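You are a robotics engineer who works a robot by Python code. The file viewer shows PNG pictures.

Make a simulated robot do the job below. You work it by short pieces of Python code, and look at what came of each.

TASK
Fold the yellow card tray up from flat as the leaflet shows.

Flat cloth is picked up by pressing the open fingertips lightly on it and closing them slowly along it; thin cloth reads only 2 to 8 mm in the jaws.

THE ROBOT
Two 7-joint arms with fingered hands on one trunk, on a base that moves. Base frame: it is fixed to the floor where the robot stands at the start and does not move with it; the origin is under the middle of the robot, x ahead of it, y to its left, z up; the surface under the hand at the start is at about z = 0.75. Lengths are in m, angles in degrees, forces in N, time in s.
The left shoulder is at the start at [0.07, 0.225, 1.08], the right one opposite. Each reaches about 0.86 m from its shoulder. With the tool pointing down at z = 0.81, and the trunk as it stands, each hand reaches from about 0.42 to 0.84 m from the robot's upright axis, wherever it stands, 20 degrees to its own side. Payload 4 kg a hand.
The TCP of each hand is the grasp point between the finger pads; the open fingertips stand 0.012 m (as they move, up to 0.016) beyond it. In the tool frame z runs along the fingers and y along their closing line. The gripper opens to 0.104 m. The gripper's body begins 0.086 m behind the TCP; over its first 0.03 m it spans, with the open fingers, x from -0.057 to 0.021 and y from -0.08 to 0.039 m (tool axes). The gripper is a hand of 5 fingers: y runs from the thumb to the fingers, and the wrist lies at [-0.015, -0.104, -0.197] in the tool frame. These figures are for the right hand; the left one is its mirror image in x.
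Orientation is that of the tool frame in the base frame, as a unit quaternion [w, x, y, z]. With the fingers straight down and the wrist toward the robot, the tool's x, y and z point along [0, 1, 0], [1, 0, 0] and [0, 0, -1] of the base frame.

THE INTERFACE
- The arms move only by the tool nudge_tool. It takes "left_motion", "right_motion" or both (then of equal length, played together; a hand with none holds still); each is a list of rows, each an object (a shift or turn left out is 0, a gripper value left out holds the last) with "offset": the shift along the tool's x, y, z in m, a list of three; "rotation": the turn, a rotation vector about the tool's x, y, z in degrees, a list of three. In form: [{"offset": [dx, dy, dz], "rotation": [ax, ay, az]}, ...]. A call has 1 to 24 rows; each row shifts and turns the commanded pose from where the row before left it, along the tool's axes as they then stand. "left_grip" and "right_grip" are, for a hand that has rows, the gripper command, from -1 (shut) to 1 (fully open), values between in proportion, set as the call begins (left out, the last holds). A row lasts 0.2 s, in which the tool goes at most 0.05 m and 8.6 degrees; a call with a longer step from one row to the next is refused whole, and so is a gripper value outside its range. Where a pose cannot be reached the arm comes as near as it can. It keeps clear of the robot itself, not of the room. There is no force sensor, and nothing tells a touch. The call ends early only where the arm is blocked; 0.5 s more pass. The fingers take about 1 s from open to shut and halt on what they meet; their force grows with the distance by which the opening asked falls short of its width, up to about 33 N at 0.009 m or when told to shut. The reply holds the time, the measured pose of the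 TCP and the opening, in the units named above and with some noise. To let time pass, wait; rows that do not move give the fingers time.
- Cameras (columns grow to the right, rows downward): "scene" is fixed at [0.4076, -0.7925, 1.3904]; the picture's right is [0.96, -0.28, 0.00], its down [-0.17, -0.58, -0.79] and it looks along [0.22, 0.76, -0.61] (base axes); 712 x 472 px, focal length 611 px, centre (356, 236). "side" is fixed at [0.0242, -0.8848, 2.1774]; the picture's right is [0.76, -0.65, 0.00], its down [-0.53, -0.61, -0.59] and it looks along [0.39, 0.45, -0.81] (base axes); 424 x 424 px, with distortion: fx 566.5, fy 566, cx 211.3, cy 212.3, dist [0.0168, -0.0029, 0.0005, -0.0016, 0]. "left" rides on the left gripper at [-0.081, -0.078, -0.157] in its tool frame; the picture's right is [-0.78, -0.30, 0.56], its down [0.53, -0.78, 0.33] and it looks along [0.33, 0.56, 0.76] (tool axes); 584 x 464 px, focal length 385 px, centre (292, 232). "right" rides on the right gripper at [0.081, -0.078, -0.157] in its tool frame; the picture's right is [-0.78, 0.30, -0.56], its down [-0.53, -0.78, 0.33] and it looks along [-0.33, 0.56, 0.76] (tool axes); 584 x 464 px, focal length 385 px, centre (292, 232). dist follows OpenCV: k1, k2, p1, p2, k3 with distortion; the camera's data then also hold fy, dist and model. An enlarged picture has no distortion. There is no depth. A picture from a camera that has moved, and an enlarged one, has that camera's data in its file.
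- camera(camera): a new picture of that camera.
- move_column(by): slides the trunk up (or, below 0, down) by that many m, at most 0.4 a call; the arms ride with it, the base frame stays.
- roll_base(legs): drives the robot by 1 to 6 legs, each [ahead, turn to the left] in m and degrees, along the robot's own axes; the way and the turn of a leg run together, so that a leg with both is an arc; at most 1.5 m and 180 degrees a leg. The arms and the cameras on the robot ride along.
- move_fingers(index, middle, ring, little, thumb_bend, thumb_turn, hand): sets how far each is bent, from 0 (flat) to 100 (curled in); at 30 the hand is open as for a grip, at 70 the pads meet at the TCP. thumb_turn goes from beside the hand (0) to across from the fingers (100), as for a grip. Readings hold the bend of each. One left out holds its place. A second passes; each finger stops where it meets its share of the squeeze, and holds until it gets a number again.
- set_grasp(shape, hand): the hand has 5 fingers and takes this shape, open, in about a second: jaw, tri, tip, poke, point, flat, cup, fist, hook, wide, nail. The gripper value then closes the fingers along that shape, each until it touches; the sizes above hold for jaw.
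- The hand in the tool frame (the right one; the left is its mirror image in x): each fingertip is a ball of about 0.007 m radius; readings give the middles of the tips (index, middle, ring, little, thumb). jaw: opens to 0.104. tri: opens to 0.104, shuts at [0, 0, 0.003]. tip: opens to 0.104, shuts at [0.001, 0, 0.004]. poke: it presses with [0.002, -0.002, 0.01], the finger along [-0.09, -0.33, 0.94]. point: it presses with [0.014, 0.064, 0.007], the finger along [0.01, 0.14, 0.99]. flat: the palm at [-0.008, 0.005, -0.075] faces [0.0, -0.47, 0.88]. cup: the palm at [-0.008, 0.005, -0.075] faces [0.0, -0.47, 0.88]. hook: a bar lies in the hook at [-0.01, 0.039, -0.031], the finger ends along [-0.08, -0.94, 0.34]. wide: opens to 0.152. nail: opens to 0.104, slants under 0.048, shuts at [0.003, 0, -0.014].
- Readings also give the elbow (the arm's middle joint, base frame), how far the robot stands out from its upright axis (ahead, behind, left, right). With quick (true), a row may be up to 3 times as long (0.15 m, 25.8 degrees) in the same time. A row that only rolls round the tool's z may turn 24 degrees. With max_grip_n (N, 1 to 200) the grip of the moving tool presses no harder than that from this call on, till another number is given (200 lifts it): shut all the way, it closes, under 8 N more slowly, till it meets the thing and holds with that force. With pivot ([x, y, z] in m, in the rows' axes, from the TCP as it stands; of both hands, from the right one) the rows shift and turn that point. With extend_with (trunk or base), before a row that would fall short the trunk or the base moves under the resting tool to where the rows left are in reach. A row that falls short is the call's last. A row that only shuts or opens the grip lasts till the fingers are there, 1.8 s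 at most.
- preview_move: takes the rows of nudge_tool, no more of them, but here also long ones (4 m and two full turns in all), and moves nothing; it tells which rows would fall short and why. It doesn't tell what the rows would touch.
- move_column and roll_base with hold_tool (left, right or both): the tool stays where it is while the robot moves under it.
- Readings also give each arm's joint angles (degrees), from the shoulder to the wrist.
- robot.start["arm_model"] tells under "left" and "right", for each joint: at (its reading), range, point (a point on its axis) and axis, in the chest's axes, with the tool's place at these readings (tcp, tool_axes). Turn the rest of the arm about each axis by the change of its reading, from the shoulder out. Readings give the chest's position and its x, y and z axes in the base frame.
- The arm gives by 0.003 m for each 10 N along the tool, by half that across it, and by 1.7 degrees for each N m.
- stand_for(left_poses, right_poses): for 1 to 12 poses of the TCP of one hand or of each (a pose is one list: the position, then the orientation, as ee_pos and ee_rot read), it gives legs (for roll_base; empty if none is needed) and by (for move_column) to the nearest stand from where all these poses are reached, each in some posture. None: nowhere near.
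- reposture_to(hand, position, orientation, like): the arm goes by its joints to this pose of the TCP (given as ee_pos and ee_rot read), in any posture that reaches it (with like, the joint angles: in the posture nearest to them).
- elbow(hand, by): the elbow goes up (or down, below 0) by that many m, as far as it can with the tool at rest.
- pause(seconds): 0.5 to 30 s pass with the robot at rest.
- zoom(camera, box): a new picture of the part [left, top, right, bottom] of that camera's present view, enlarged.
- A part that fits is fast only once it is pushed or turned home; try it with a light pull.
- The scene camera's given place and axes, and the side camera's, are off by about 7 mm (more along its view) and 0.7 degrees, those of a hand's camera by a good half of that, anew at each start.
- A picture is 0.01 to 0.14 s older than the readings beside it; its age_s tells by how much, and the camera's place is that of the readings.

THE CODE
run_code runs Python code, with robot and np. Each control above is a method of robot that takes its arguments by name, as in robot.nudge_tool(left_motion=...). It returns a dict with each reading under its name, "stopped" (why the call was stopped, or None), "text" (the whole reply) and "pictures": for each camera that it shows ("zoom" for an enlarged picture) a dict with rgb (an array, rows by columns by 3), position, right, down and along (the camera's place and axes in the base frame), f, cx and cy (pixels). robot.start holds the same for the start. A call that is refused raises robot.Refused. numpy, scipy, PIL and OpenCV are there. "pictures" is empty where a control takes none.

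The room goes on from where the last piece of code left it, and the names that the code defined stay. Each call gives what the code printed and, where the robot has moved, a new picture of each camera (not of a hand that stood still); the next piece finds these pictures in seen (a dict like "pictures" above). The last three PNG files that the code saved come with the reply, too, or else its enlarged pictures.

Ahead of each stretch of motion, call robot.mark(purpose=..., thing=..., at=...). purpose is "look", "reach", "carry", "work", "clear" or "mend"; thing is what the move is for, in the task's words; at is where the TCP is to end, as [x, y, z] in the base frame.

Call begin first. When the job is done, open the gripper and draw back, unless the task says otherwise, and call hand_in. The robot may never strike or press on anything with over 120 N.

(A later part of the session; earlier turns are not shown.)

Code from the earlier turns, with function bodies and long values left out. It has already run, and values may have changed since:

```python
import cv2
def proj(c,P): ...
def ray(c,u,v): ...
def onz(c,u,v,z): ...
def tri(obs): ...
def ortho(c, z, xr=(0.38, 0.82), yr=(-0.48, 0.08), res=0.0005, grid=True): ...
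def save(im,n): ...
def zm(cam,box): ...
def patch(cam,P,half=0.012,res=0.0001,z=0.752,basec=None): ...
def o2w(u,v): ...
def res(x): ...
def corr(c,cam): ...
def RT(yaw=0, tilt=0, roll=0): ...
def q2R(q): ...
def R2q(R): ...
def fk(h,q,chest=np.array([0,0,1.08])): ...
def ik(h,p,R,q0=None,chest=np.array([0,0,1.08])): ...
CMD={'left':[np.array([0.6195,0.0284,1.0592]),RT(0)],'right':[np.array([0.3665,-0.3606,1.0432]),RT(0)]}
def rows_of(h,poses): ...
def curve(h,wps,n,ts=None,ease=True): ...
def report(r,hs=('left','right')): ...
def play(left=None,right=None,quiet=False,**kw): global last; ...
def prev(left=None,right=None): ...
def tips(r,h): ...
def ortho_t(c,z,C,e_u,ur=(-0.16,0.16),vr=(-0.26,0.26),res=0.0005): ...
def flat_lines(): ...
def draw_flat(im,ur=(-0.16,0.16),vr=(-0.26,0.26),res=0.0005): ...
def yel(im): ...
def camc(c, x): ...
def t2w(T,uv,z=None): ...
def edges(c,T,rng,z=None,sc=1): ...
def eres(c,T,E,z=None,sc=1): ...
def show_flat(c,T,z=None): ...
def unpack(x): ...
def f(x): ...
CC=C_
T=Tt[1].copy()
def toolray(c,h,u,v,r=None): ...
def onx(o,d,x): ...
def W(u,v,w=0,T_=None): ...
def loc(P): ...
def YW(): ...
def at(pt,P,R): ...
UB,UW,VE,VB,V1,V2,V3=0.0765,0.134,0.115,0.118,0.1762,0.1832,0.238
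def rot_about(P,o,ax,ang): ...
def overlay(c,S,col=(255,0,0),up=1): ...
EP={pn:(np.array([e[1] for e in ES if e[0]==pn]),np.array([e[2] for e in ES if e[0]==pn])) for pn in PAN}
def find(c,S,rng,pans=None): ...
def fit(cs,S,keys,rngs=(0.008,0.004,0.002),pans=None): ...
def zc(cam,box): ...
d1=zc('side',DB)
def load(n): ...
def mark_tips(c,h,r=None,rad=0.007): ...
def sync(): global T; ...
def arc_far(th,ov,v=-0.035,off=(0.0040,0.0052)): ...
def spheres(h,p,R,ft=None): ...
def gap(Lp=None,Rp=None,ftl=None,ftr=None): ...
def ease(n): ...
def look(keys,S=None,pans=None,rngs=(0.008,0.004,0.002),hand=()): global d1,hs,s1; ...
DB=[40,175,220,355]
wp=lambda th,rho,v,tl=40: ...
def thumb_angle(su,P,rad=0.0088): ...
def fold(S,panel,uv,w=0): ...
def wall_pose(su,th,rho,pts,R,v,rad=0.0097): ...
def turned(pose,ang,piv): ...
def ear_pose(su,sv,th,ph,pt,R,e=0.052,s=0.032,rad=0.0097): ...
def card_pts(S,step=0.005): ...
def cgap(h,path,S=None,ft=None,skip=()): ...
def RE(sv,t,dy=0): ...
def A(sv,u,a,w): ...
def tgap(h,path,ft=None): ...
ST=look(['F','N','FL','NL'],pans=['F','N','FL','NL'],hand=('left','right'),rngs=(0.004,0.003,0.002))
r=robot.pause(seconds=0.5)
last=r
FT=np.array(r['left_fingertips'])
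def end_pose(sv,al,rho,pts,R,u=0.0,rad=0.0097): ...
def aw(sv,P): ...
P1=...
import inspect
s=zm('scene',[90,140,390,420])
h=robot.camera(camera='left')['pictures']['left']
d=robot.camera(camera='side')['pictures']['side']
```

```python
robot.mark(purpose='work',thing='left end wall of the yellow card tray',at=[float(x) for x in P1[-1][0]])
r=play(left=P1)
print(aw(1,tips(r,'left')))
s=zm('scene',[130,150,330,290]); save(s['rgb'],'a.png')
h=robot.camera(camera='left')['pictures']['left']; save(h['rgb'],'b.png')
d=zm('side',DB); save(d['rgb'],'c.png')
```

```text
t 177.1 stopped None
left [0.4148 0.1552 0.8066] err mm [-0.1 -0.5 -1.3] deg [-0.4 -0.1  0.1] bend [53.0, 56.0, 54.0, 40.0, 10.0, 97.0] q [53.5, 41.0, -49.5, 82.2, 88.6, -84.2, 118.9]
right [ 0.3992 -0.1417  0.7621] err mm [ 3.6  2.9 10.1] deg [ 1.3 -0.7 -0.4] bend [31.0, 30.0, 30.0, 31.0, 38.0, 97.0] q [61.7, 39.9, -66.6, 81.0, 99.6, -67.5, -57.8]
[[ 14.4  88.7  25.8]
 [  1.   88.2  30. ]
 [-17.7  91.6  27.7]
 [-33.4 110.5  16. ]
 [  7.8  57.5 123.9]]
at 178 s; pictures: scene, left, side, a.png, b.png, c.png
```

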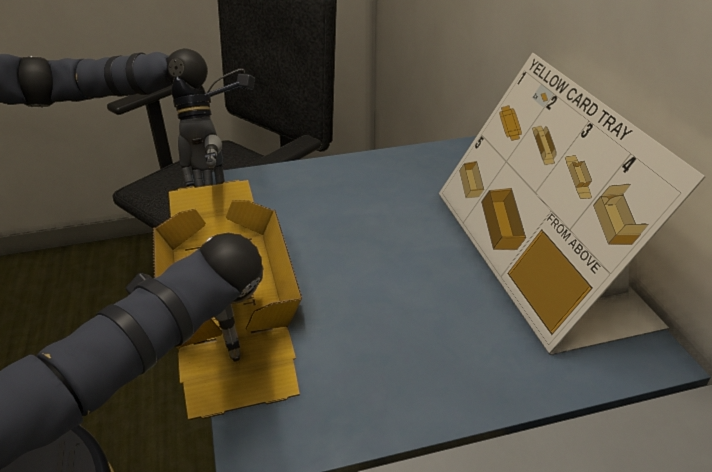

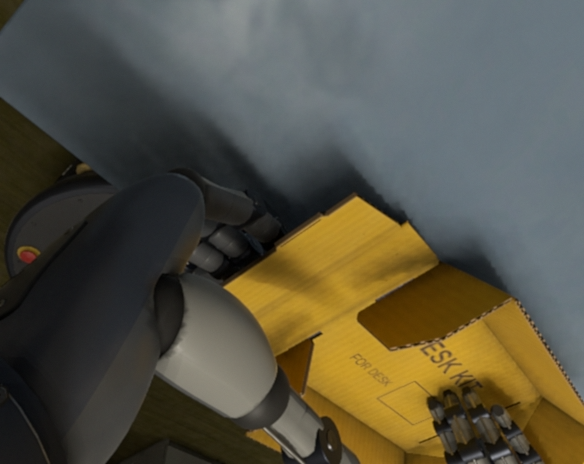

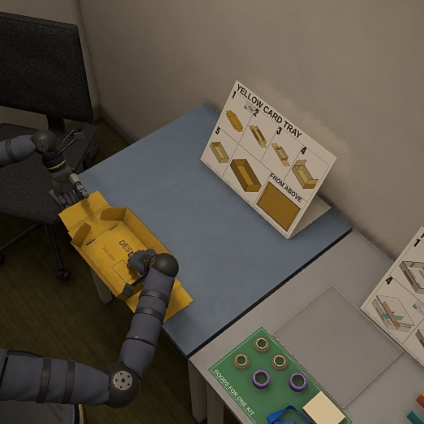

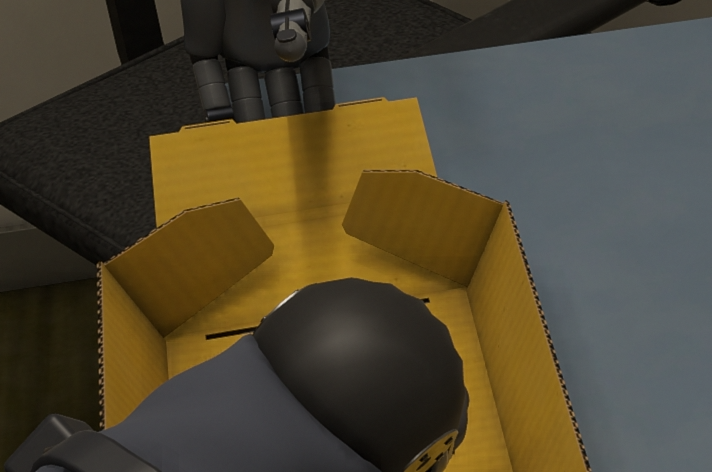

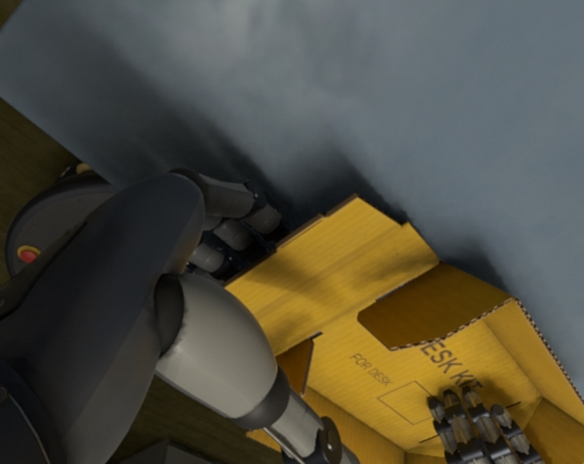

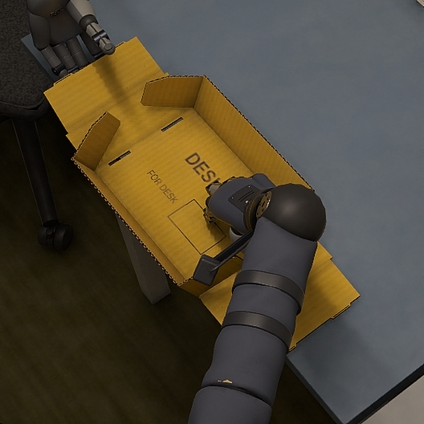

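```python
S=look(['x','y','yaw','L1','F','N','FL','NL'],S=dict(ST,L1=24))
FT=np.array(last['left_fingertips']) if False else np.array(FT)
print(np.round(last['left_fingertips'],4))
wps=[end_pose(1,33,0.065,FT[:3],RE(1,70)),end_pose(1,49,0.047,FT[:3],RE(1,74)),end_pose(1,62,0.046,FT[:3],RE(1,80)),end_pose(1,76,0.046,FT[:3],RE(1,86)),end_pose(1,90,0.046,FT[:3],RE(1,90))]
P2=curve('left',wps,12)
for p,R in P2:
    q=aw(1,p+FT@R.T); print(q[1],q[4])
print(tgap('left',P2,FT)); prev(left=P2)
print(gap(P2,[CMD['right']]*len(P2)) if True else '')
```

```text
{'x': 0.4025, 'y': -0.0436, 'yaw': -0.7, 'L1': 23.9, 'F': 64.7, 'N': 70.3, 'FL': 71.2, 'NL': 77.6} n 293 med 0.13
[[-0.0045  0.0296  0.0036]
 [ 0.0089  0.0255  0.0025]
 [ 0.0276  0.0288  0.0001]
 [ 0.0433  0.0466 -0.0132]
 [ 0.0019 -0.0731 -0.0036]]
[-1.5 81.1 27.3] [  9.1  51.3 124.4]
[-1.  71.2 26.4] [  9.6  42.6 123.8]
[-0.7 59.8 25.9] [  9.9  32.5 123.7]
[-0.7 45.2 26.6] [  9.9  21.9 125.4]
[-0.7 36.7 28.5] [  9.9  17.8 128.3]
[-0.7 33.3 31.8] [  9.9  19.2 132.4]
[-0.7 30.1 35.4] [  9.9  20.8 136.4]
[-0.7 26.4 38.3] [  9.9  21.6 139.7]
[-0.7 22.5 40.9] [  9.9  21.9 142.4]
[-0.7 18.2 43.1] [  9.9  21.2 144.5]
[-0.7 13.6 44.8] [  9.9  19.5 146.1]
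[-0.7 10.  46. ] [  9.9  17.9 147.2]
[11, 10, 9, 9, 9, 9, 9, 9, 9, 9, 9, 9]
every row is in reach
left fingertips at the last pose, as now bent (base frame): [[0.422, 0.084, 0.797], [0.404, 0.085, 0.797], [0.388, 0.088, 0.797], [0.373, 0.102, 0.779], [0.414, 0.092, 0.899]]
[201 193 183 174 171 173 176 171 167 163 158 154]
at 181 s; pictures: scene, side, 444_zoom.png, 445_zoom.png
```

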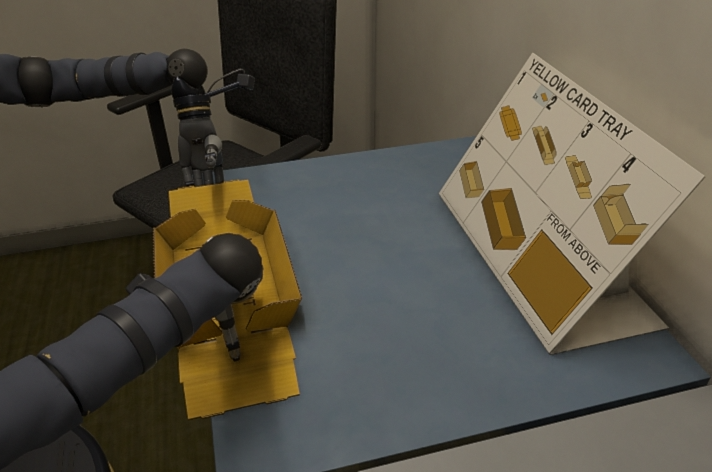

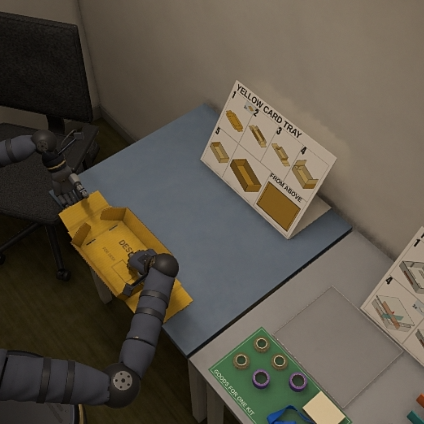

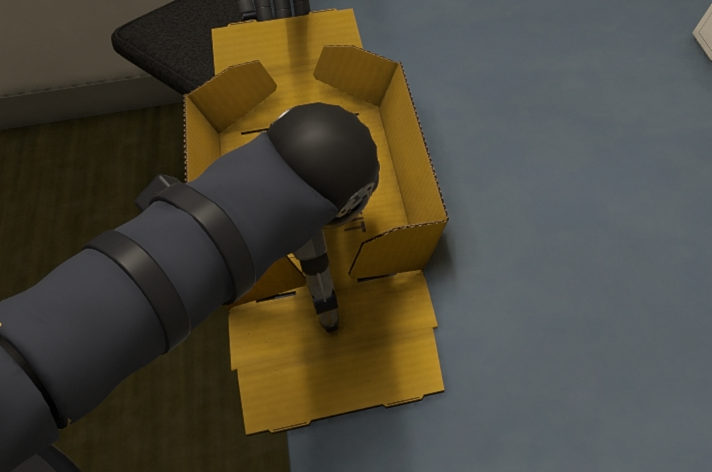

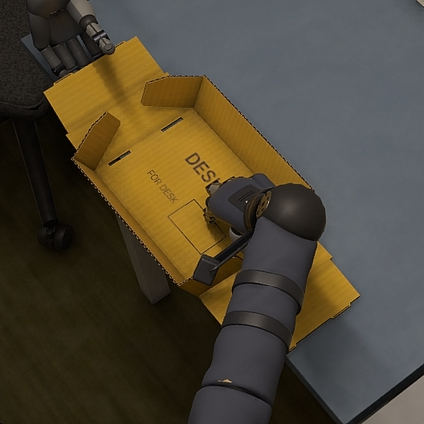

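```python
robot.mark(purpose='work',thing='left end wall of the yellow card tray',at=[float(x) for x in P2[-1][0]])
r=play(left=P2[:9])
print(aw(1,tips(r,'left')))
S=look(['x','y','yaw','L1','F','N','FL','NL'],S=dict(ST,L1=74,FL=80,NL=80))
s=zm('scene',[130,150,330,290]); save(s['rgb'],'a.png')
save(d1['rgb'],'c.png')
```

```text
t 183.1 stopped None
left [0.4158 0.0986 0.8214] err mm [0.4 0.5 0.2] deg [-0.2 -0.2 -0. ] bend [54.0, 56.0, 54.0, 40.0, 9.0, 97.0] q [47.4, 36.0, -43.5, 79.9, 97.3, -77.6, 114.3]
right [ 0.399  -0.1416  0.7622] err mm [ 3.4  3.  10.2] deg [ 1.4 -0.7 -0.3] bend [31.0, 30.0, 30.0, 31.0, 38.0, 97.0] q [61.7, 39.9, -66.6, 80.9, 99.7, -67.5, -58.0]
[[ 19.2  23.7  41.6]
 [ -0.2  24.9  43.4]
 [-15.1  25.5  41.6]
 [-31.6  41.5  23.9]
 [  9.3  23.8 142.9]]
{'x': 0.4025, 'y': -0.0436, 'yaw': -0.7, 'L1': 75.2, 'F': 63.0, 'N': 69.3, 'FL': 86.9, 'NL': 92.3} n 273 med 0.12
at 184 s; pictures: scene, left, side, a.png, c.png
```

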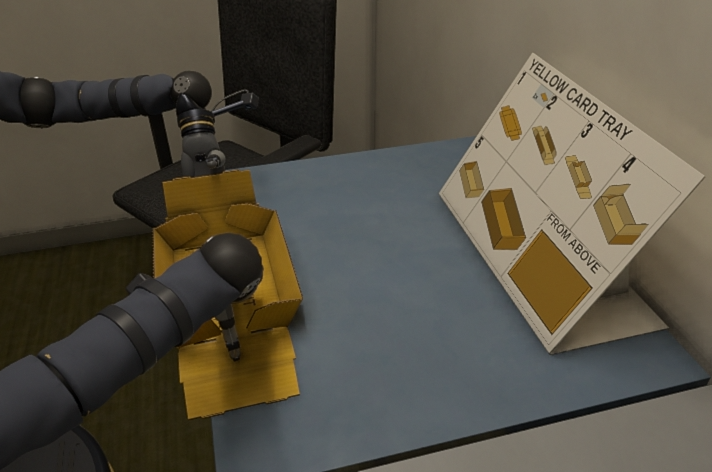

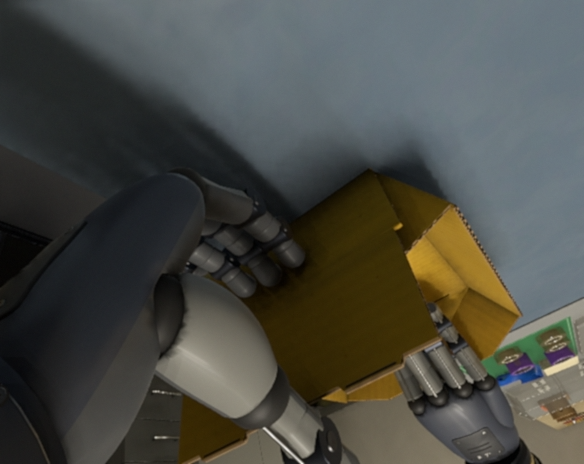

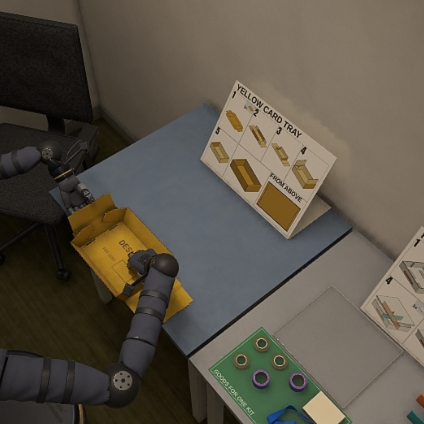

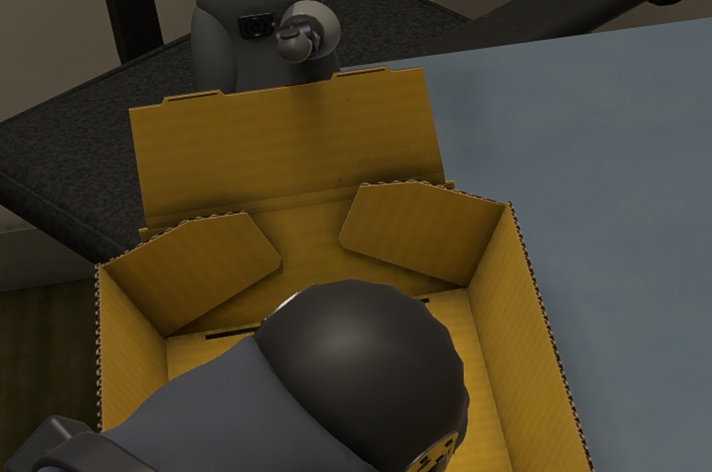

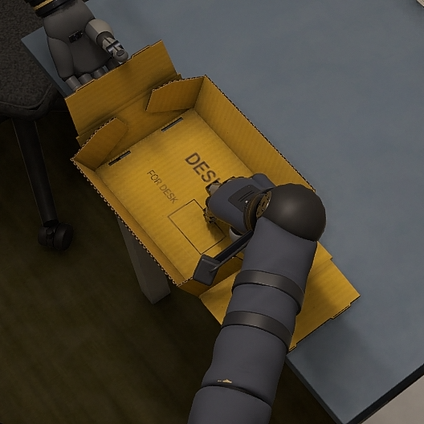

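```python
c1=zc('scene',[140,160,300,266]); c2=zc('side',[55,185,145,275])
S=fit([c1,c2],S,['L1','L2','L3','F','N','FL','NL'],rngs=(0.004,0.002))
save(overlay(c1,S),'a.png'); save(overlay(c2,S),'b.png')
```

```text
{'L1': 71.9, 'L2': 33.4, 'L3': -31.4, 'F': 63.1, 'N': 69.6, 'FL': 85.5, 'NL': 88.7} n 218 med 0.27
at 186 s; pictures: a.png, b.png
```

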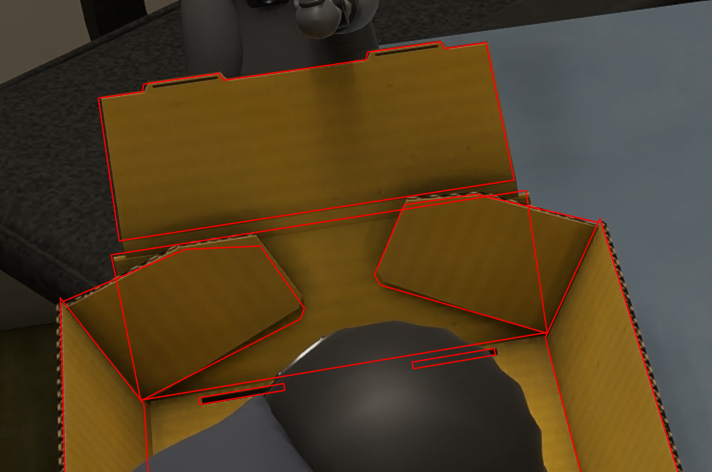

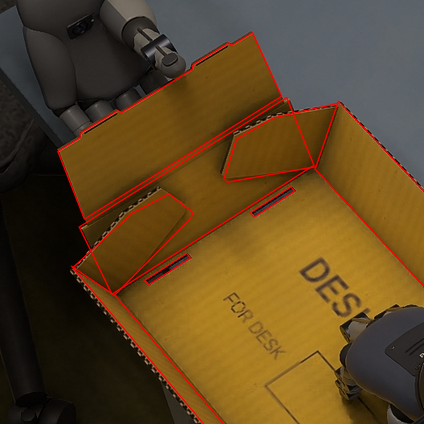

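```python
r=play(left=P2[9:])
print(aw(1,tips(r,'left')))
robot.mark(purpose='work',thing='left inner wall of the yellow card tray',at=[float(x) for x in CMD['left'][0]])
r=robot.move_fingers(hand='left',thumb_bend=54); last=r
print(r['left_bend'],np.round(r['left_fingertips'],4)); print(aw(1,tips(r,'left')))
S=look(['x','y','yaw','L1','F','N','FL','NL'],S=dict(ST,L1=90,FL=90,NL=90,F=63))
s=zm('scene',[130,150,330,290]); save(s['rgb'],'a.png')
save(d1['rgb'],'c.png')
```

```text
t 189.6 stopped None
left [0.4154 0.0886 0.8252] err mm [ 0.1  0.6 -0.9] deg [-0.  -0.2  0.2] bend [54.0, 54.0, 54.0, 40.0, 8.0, 97.0] q [45.5, 34.9, -41.8, 79.3, 99.7, -75.9, 112.8]
right [ 0.3993 -0.1418  0.7623] err mm [ 3.7  2.8 10.3] deg [ 1.4 -0.8 -0. ] bend [31.0, 30.0, 30.0, 31.0, 38.0, 97.0] q [61.7, 39.9, -66.6, 80.9, 99.7, -67.6, -58.1]
[[ 18.8   9.8  46.3]
 [ -0.4  10.6  44.4]
 [-15.4  13.1  45.4]
 [-31.9  27.6  26.5]
 [  9.   19.7 146.5]]
[54.0, 55.0, 54.0, 40.0, 54.0, 98.0] [[-0.006   0.0283  0.0035]
 [ 0.0109  0.0278  0.0016]
 [ 0.0268  0.0277  0.0013]
 [ 0.0433  0.0466 -0.0132]
 [-0.0041 -0.03    0.0043]]
[[ 18.1  10.3  45.9]
 [  1.2  12.1  46.4]
 [-14.7  12.3  46.5]
 [-31.2  26.7  27.5]
 [ 16.2   9.5 104.2]]
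{'x': 0.4024, 'y': -0.0436, 'yaw': -0.7, 'L1': 92.4, 'F': 63.0, 'N': 69.3, 'FL': 97.4, 'NL': 103.5} n 277 med 0.12
at 192 s; pictures: scene, left, side, a.png, c.png
```

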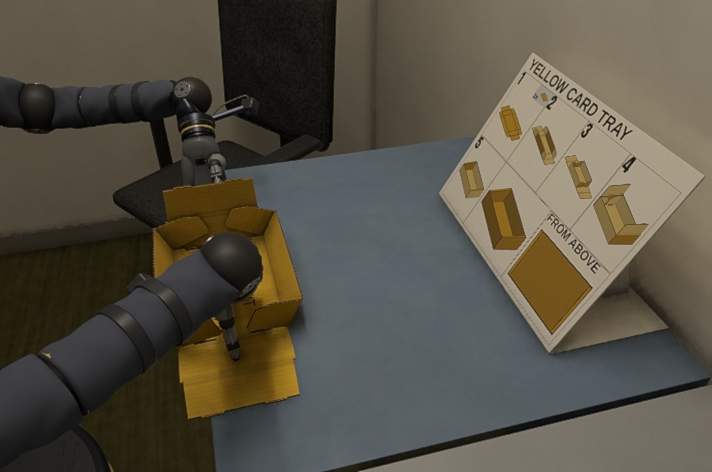

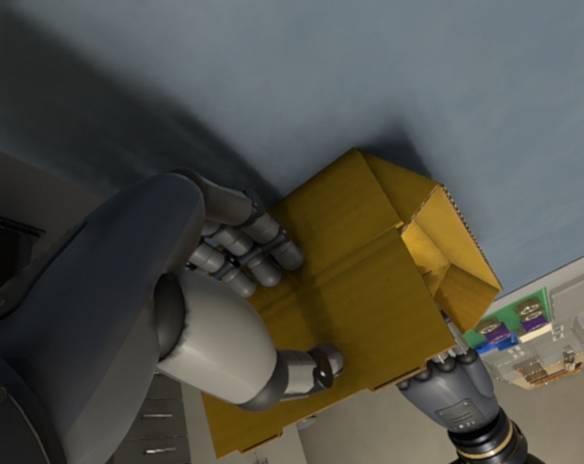

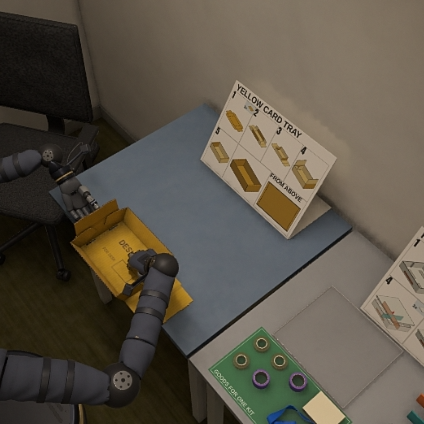

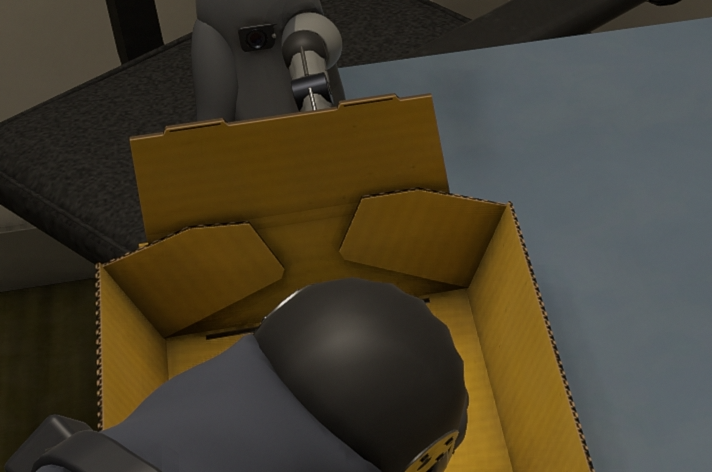

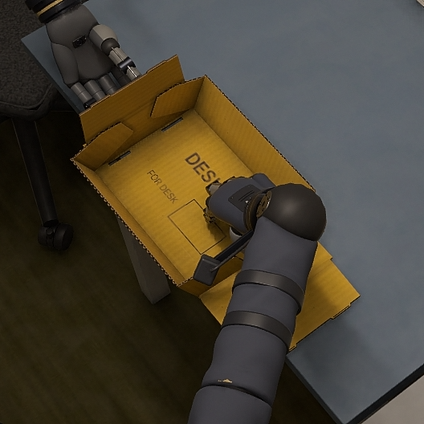

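```python
ST.update({k:S[k] for k in S})
FT=np.array([[-0.006,0.028,0.0038],[0.0114,0.028,0.003],[0.0272,0.0282,0.0007],[0.0433,0.0466,-0.0132],[-0.0035,-0.030,0.0043]])
wps=[end_pose(1,89,0.046,FT[:3],RE(1,t),u=-0.002) for t in (80,65,50,35,20)]
P3=curve('left',wps,11)
for p,R in P3:
    q=aw(1,p+FT@R.T); print(q[1],q[4])
prev(left=P3); print(gap(P3,[CMD['right']]*len(P3)))
robot.mark(purpose='work',thing='left inner wall of the yellow card tray',at=[float(x) for x in P3[-1][0]])
r=play(left=P3)
print(aw(1,tips(r,'left')))
S=look(['x','y','yaw'],S=ST,pans=['B','R3'])
s=zm('scene',[130,150,330,290]); save(s['rgb'],'a.png')
save(zm('side',[45,175,155,285])['rgb'],'c.png')
```

```text
[-1.4 11.1 45.9] [ 13.5   6.1 103.7]
[-2.5 11.3 45.8] [ 12.4   1.1 102.9]
[-2.5 11.3 45.7] [ 12.4  -5.2 101.4]
[-2.5 11.2 45.6] [ 12.4 -12.4  98.6]
[-2.5 11.2 45.6] [ 12.4 -19.7  94.8]
[-2.5 11.1 45.5] [ 12.4 -26.5  89.7]
[-2.5 11.  45.5] [ 12.4 -32.5  83.9]
[-2.5 10.9 45.4] [ 12.4 -37.2  77.8]
[-2.5 10.9 45.4] [ 12.4 -40.6  72.2]
[-2.5 10.8 45.4] [ 12.4 -42.8  67.5]
[-2.5 10.8 45.4] [ 12.4 -44.2  64. ]
every row is in reach
left fingertips at the last pose, as now bent (base frame): [[0.419, 0.084, 0.796], [0.4, 0.086, 0.798], [0.386, 0.086, 0.799], [0.37, 0.109, 0.807], [0.417, 0.03, 0.816]]
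[152 148 141 134 126 118 112 106 103 100  99]
t 196.6 stopped None
left [0.4147 0.0587 0.8207] err mm [ 2.1 -0.9 10.9] deg [-1.3 -0.8  0.3] bend [54.0, 54.0, 54.0, 40.0, 64.0, 100.0] q [79.0, 14.8, -80.4, 76.7, 69.3, -107.3, 148.3]
right [ 0.3985 -0.1419  0.762 ] err mm [ 2.9  2.7 10. ] deg [ 1.  -0.8 -0. ] bend [31.0, 30.0, 30.0, 31.0, 38.0, 97.0] q [61.6, 39.7, -66.8, 80.6, 99.3, -67.4, -58.1]
[[ 17.    9.7  55.2]
 [  0.1   9.6  55.1]
 [-15.8   9.8  57.1]
 [-32.5  32.6  63.5]
 [  9.6 -42.6  72.7]]
{'x': 0.4026, 'y': -0.0435, 'yaw': -0.8} n 61 med 0.13
at 197 s; pictures: scene, left, side, a.png, c.png
```

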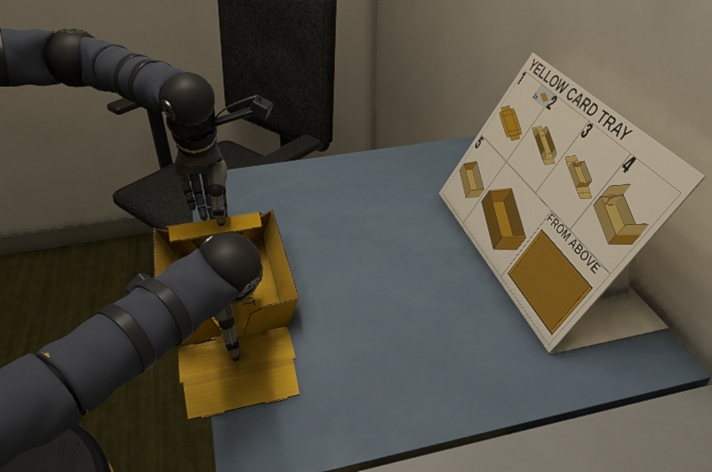

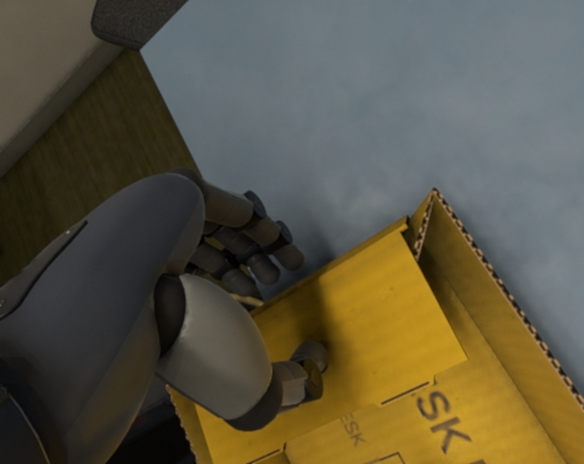

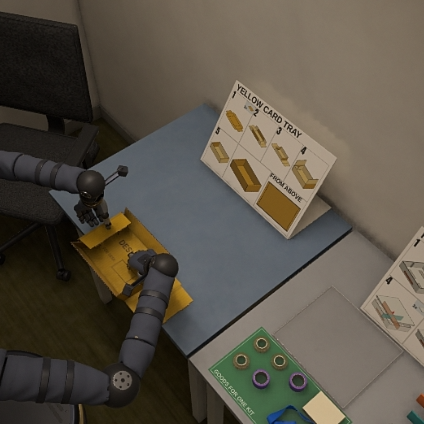

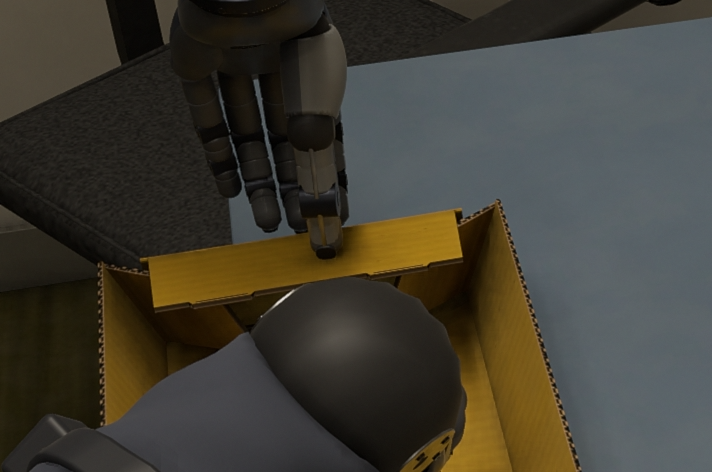

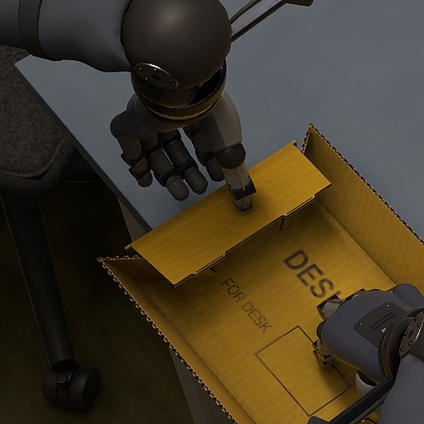

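```python
c1=zc('scene',[140,180,300,286]); c2=zc('side',[55,190,145,280]); hl=camc(robot.camera(camera='left')['pictures']['left'],CC['left'])
S0=dict(ST,L1=108,L2=50,L3=30,F=73,N=73,FL=115,NL=115)
S=fit([c1,c2,hl],S0,['L1','L2','L3','F','N'],rngs=(0.01,0.006,0.004,0.002),pans=['L1','L2','L3','F','N'])
save(overlay(c1,S),'a.png'); save(overlay(c2,S,up=2),'b.png'); save(overlay(hl,S,up=2),'c.png')
```

```text
Traceback (most recent call last):
  File "code79", line 3, in <module>
    S=fit([c1,c2,hl],S0,['L1','L2','L3','F','N'],rngs=(0.01,0.006,0.004,0.002),pans=['L1','L2','L3','F','N'])
  File "code21", line 68, in fit
    Fd=[find(c,S,rng,pans) for c in cs];x0=np.array([S[k] for k in keys],float)
        ~~~~^^^^^^^^^^^^^^
  File "code21", line 51, in find
    p,n=EP[pn];t=np.c_[-n[:,1],n[:,0]]
        ~~^^^^
KeyError: 'L1'
at 199 s; pictures: 476_zoom.png, 477_zoom.png
```

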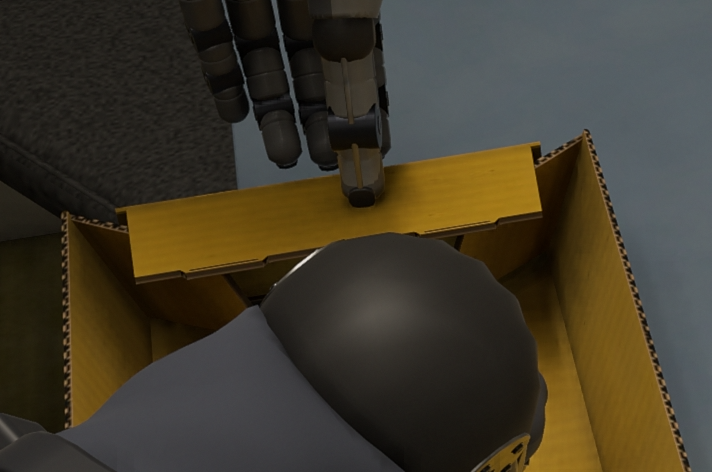

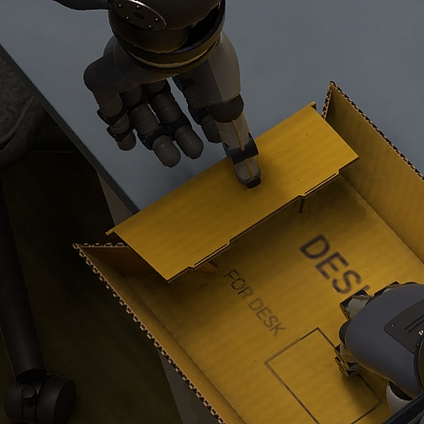

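```python
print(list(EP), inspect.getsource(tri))
def T2(a,b): 
    return tri([c1,c2],[a,b])
try:
    pts={'tipN':((135,278),(168,279)),'tipF':((541,212),(359,158)),'V1N':((117,209),(108,232)),'V1F':((539,143),(313,102)),'Ntop':((66,214),(76,246)),'Ftop':((586,133),(332,84))}
    for k,(a,b) in pts.items():
        P=T2(a,b); P=P[0] if isinstance(P,tuple) else P
        print(k,aw(1,P))
except Exception as e: print(e)
save(cv2.resize(hl['rgb'],None,fx=2,fy=2,interpolation=cv2.INTER_CUBIC),'c.png')
print(last['left_bend'],np.round(last['left_fingertips'],4))
```

```text
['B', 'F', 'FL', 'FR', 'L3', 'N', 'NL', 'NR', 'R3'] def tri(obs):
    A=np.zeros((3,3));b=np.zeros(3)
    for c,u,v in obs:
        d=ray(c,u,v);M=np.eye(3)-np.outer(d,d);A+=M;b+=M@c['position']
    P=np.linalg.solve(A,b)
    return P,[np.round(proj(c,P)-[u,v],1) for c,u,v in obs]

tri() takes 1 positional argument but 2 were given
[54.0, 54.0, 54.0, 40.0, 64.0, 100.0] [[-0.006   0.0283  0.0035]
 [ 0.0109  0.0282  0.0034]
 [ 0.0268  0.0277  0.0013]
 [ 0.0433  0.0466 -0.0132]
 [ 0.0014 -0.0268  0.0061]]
at 199 s; pictures: c.png
```

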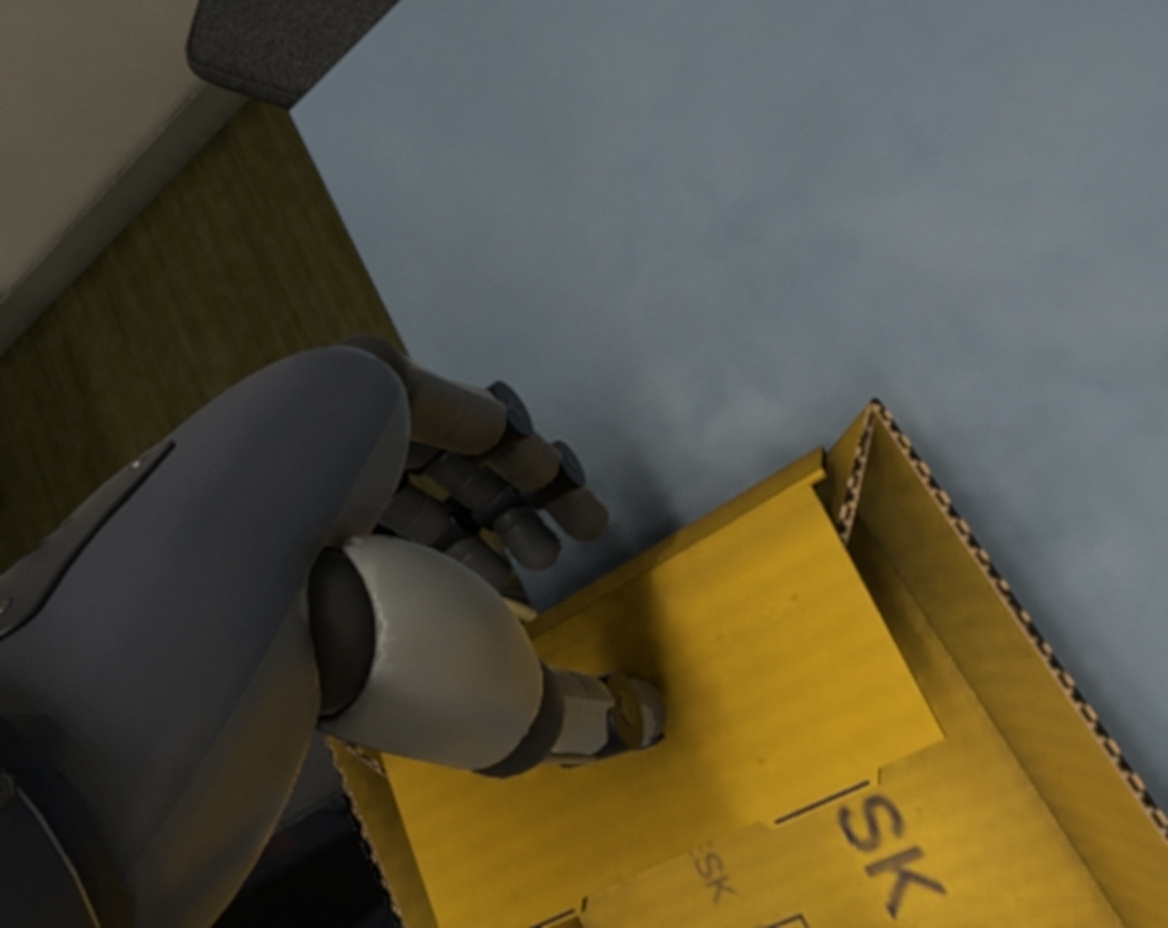

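```python
pts={'tipN':[(c1,135,278),(c2,168,279)],'tipF':[(c1,541,212),(c2,359,158),(hl,471.5,368.5)],'V1N':[(c1,117,209),(c2,108,232)],'V1F':[(c1,539,143),(c2,313,102),(hl,411,224.5)],'V2F':[(hl,406,242),(c1,532,147)],'Ntop':[(c1,66,214),(c2,76,246)],'Ftop':[(c1,586,133),(c2,332,84),(hl,437,200)]}
for k,o in pts.items():
    P,e=tri(o); print(k,aw(1,P),e)
S0=dict(ST,L1=108,L2=30,L3=30,F=73,N=73,FL=120,NL=120)
S=fit([c1,c2,hl],S0,['L1','L2','L3','F','N'],rngs=(0.01,0.006,0.004,0.002),pans=['L3','F','N'])
save(overlay(c1,S),'a.png'); save(overlay(c2,S,up=2),'b.png'); save(overlay(hl,S,up=2),'c.png')
```

```text
tipN [[-69.4 -73.5  68.5]] [array([ 0.6, -0.4]), array([-0.1,  0.6])]
tipF [[ 70.2 -72.3  66.6]] [array([-2.2,  1.7]), array([-1.9, -0.6]), array([4.6, 0.1])]
V1N [[-75.9 -13.1  56.8]] [array([ 0.3, -0.1]), array([0. , 0.4])]
V1F [[79.1 -5.7 50.1]] [array([1.1, 2.5]), array([-2.3, -1.8]), array([1.7, 1.5])]
V2F [[ 74.  -11.4  54.1]] [array([ 2.9, -1.2]), array([-4.1,  0.1])]
Ntop [[-95.   -6.1  52.9]] [array([-1. ,  1.1]), array([ 0.4, -0.6])]
Ftop [[96.6 -1.9 49.2]] [array([-1.5,  1.7]), array([-2.1, -0.9]), array([ 3.7, -0. ])]
{'L1': 104.4, 'L2': 27.8, 'L3': 40.0, 'F': 70.1, 'N': 71.7} n 158 med 0.28
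at 199 s; pictures: a.png, b.png, c.png
```

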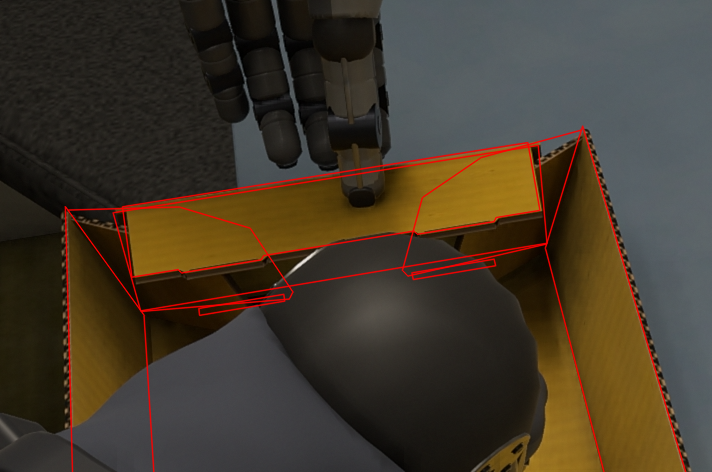

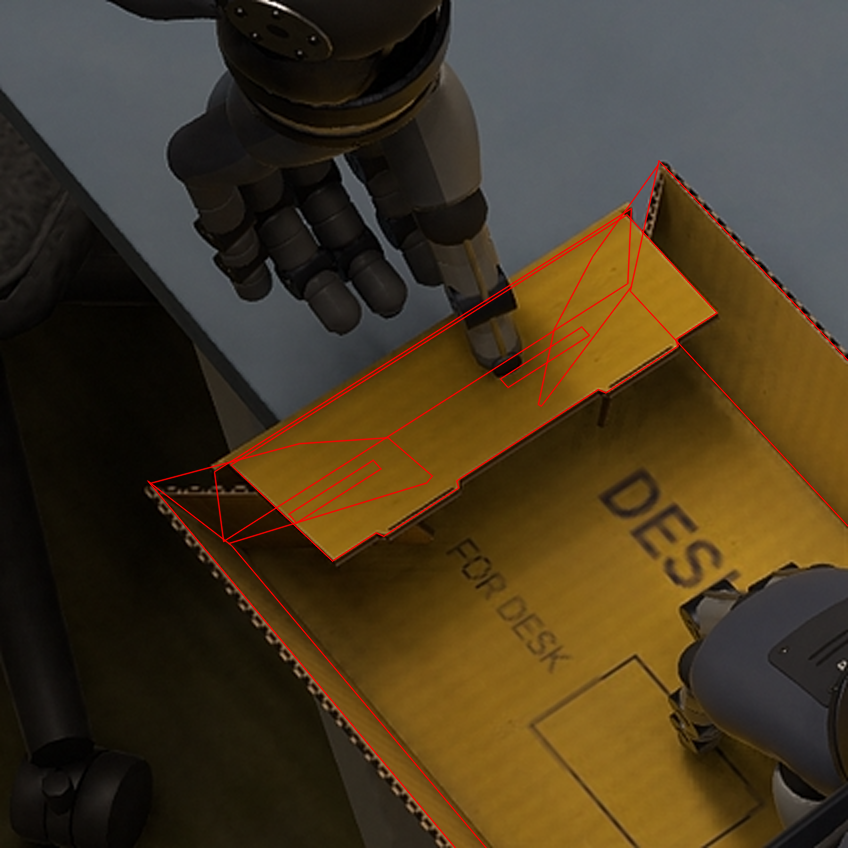

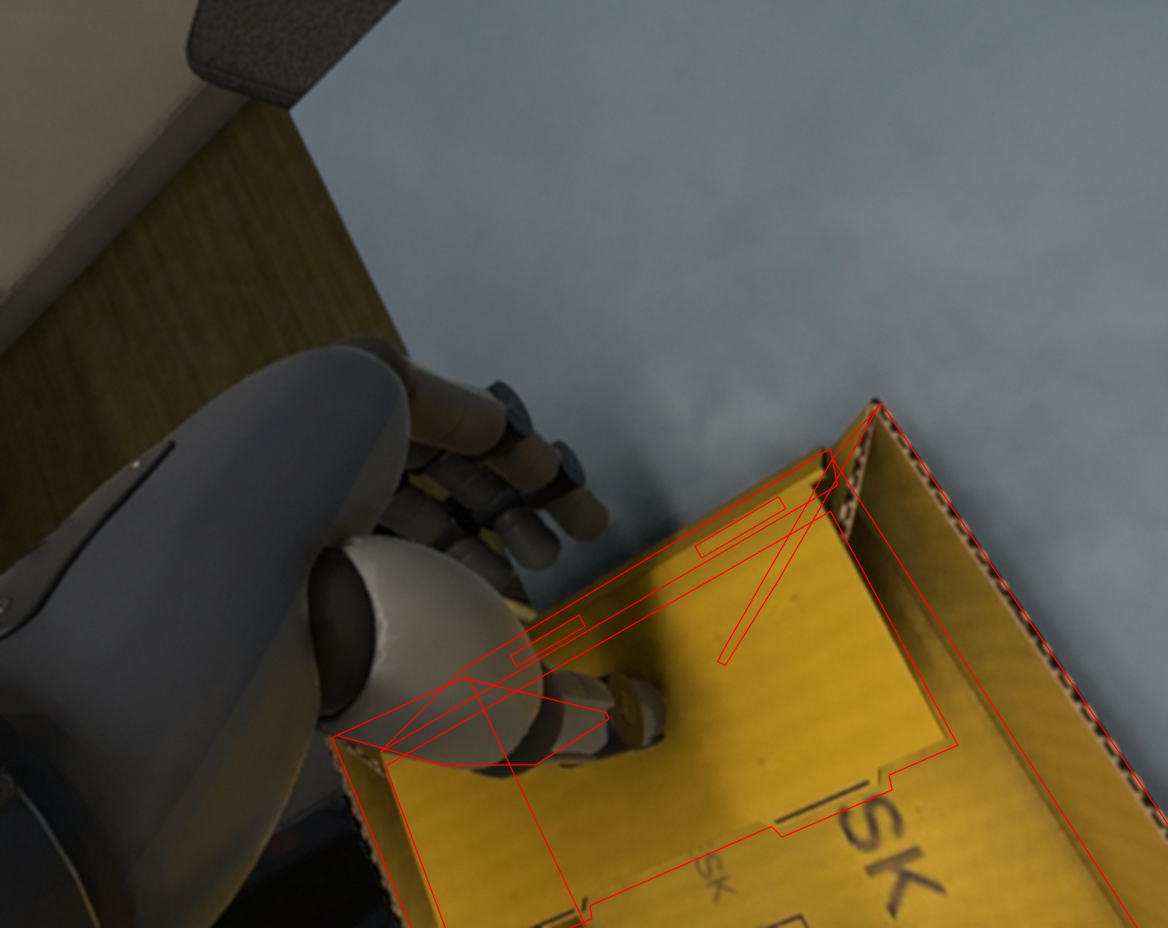

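```python
TH=FT[4]
def thumb_pose(sv,a,w,t,u=0.0124,th=None):
    th=TH if th is None else th
    return at(th,A(sv,u,a/1000,w/1000),RE(sv,t))
wps=[thumb_pose(1,-40,69,20),thumb_pose(1,-30,68,20),thumb_pose(1,-20,65,18)]
P4=curve('left',wps,6)
for p,R in P4:
    q=aw(1,p+FT@R.T); print(q[1],q[4])
robot.mark(purpose='mend',thing='left inner wall and ears of the yellow card tray',at=[float(x) for x in P4[-1][0]])
r=play(left=P4)
print(aw(1,tips(r,'left')))
def shots(sv=1):
    global c1,c2,hl
    if sv==1: c1=zc('scene',[140,175,300,281]); c2=zc('side',[50,185,150,285]); hl=camc(robot.camera(camera='left')['pictures']['left'],CC['left'])
    else: c1=zc('scene',[150,270,330,390]); c2=zc('side',[105,240,205,340]); hl=camc(robot.camera(camera='right')['pictures']['right'],CC['right'])
    save(c1['rgb'],'a.png'); save(cv2.resize(c2['rgb'],None,fx=2,fy=2,interpolation=cv2.INTER_CUBIC),'b.png'); save(cv2.resize(hl['rgb'],None,fx=2,fy=2,interpolation=cv2.INTER_CUBIC),'c.png')
shots()
```

```text
[-2.5 12.6 48.7] [ 12.4 -42.4  67.3]
[-2.5 16.3 50.3] [ 12.4 -38.7  69. ]
[-2.5 22.5 49.7] [ 12.4 -32.5  68.3]
[-2.5 28.3 49.2] [ 12.4 -26.8  67.2]
[-2.5 32.8 48.7] [ 12.4 -22.6  65.9]
[-2.5 35.6 48.3] [ 12.4 -20.   65. ]
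t 200.8 stopped None
left [0.4142 0.0814 0.8182] err mm [ 1.2 -2.6  6.4] deg [-1.  -0.6  0.3] bend [54.0, 54.0, 54.0, 40.0, 62.0, 100.0] q [81.7, 17.3, -84.7, 78.1, 72.0, -106.3, 148.2]
right [ 0.3987 -0.1417  0.7624] err mm [ 3.1  2.9 10.4] deg [ 1.  -0.7 -0.4] bend [31.0, 30.0, 30.0, 31.0, 38.0, 97.0] q [61.8, 39.9, -66.7, 81.0, 99.4, -67.5, -57.5]
[[ 16.1  33.   53.7]
 [ -0.8  32.8  53.7]
 [-16.7  32.9  55.7]
 [-33.4  55.4  63. ]
 [  9.4 -18.8  70.2]]
at 201 s; pictures: scene, left, side, a.png, b.png, c.png
```

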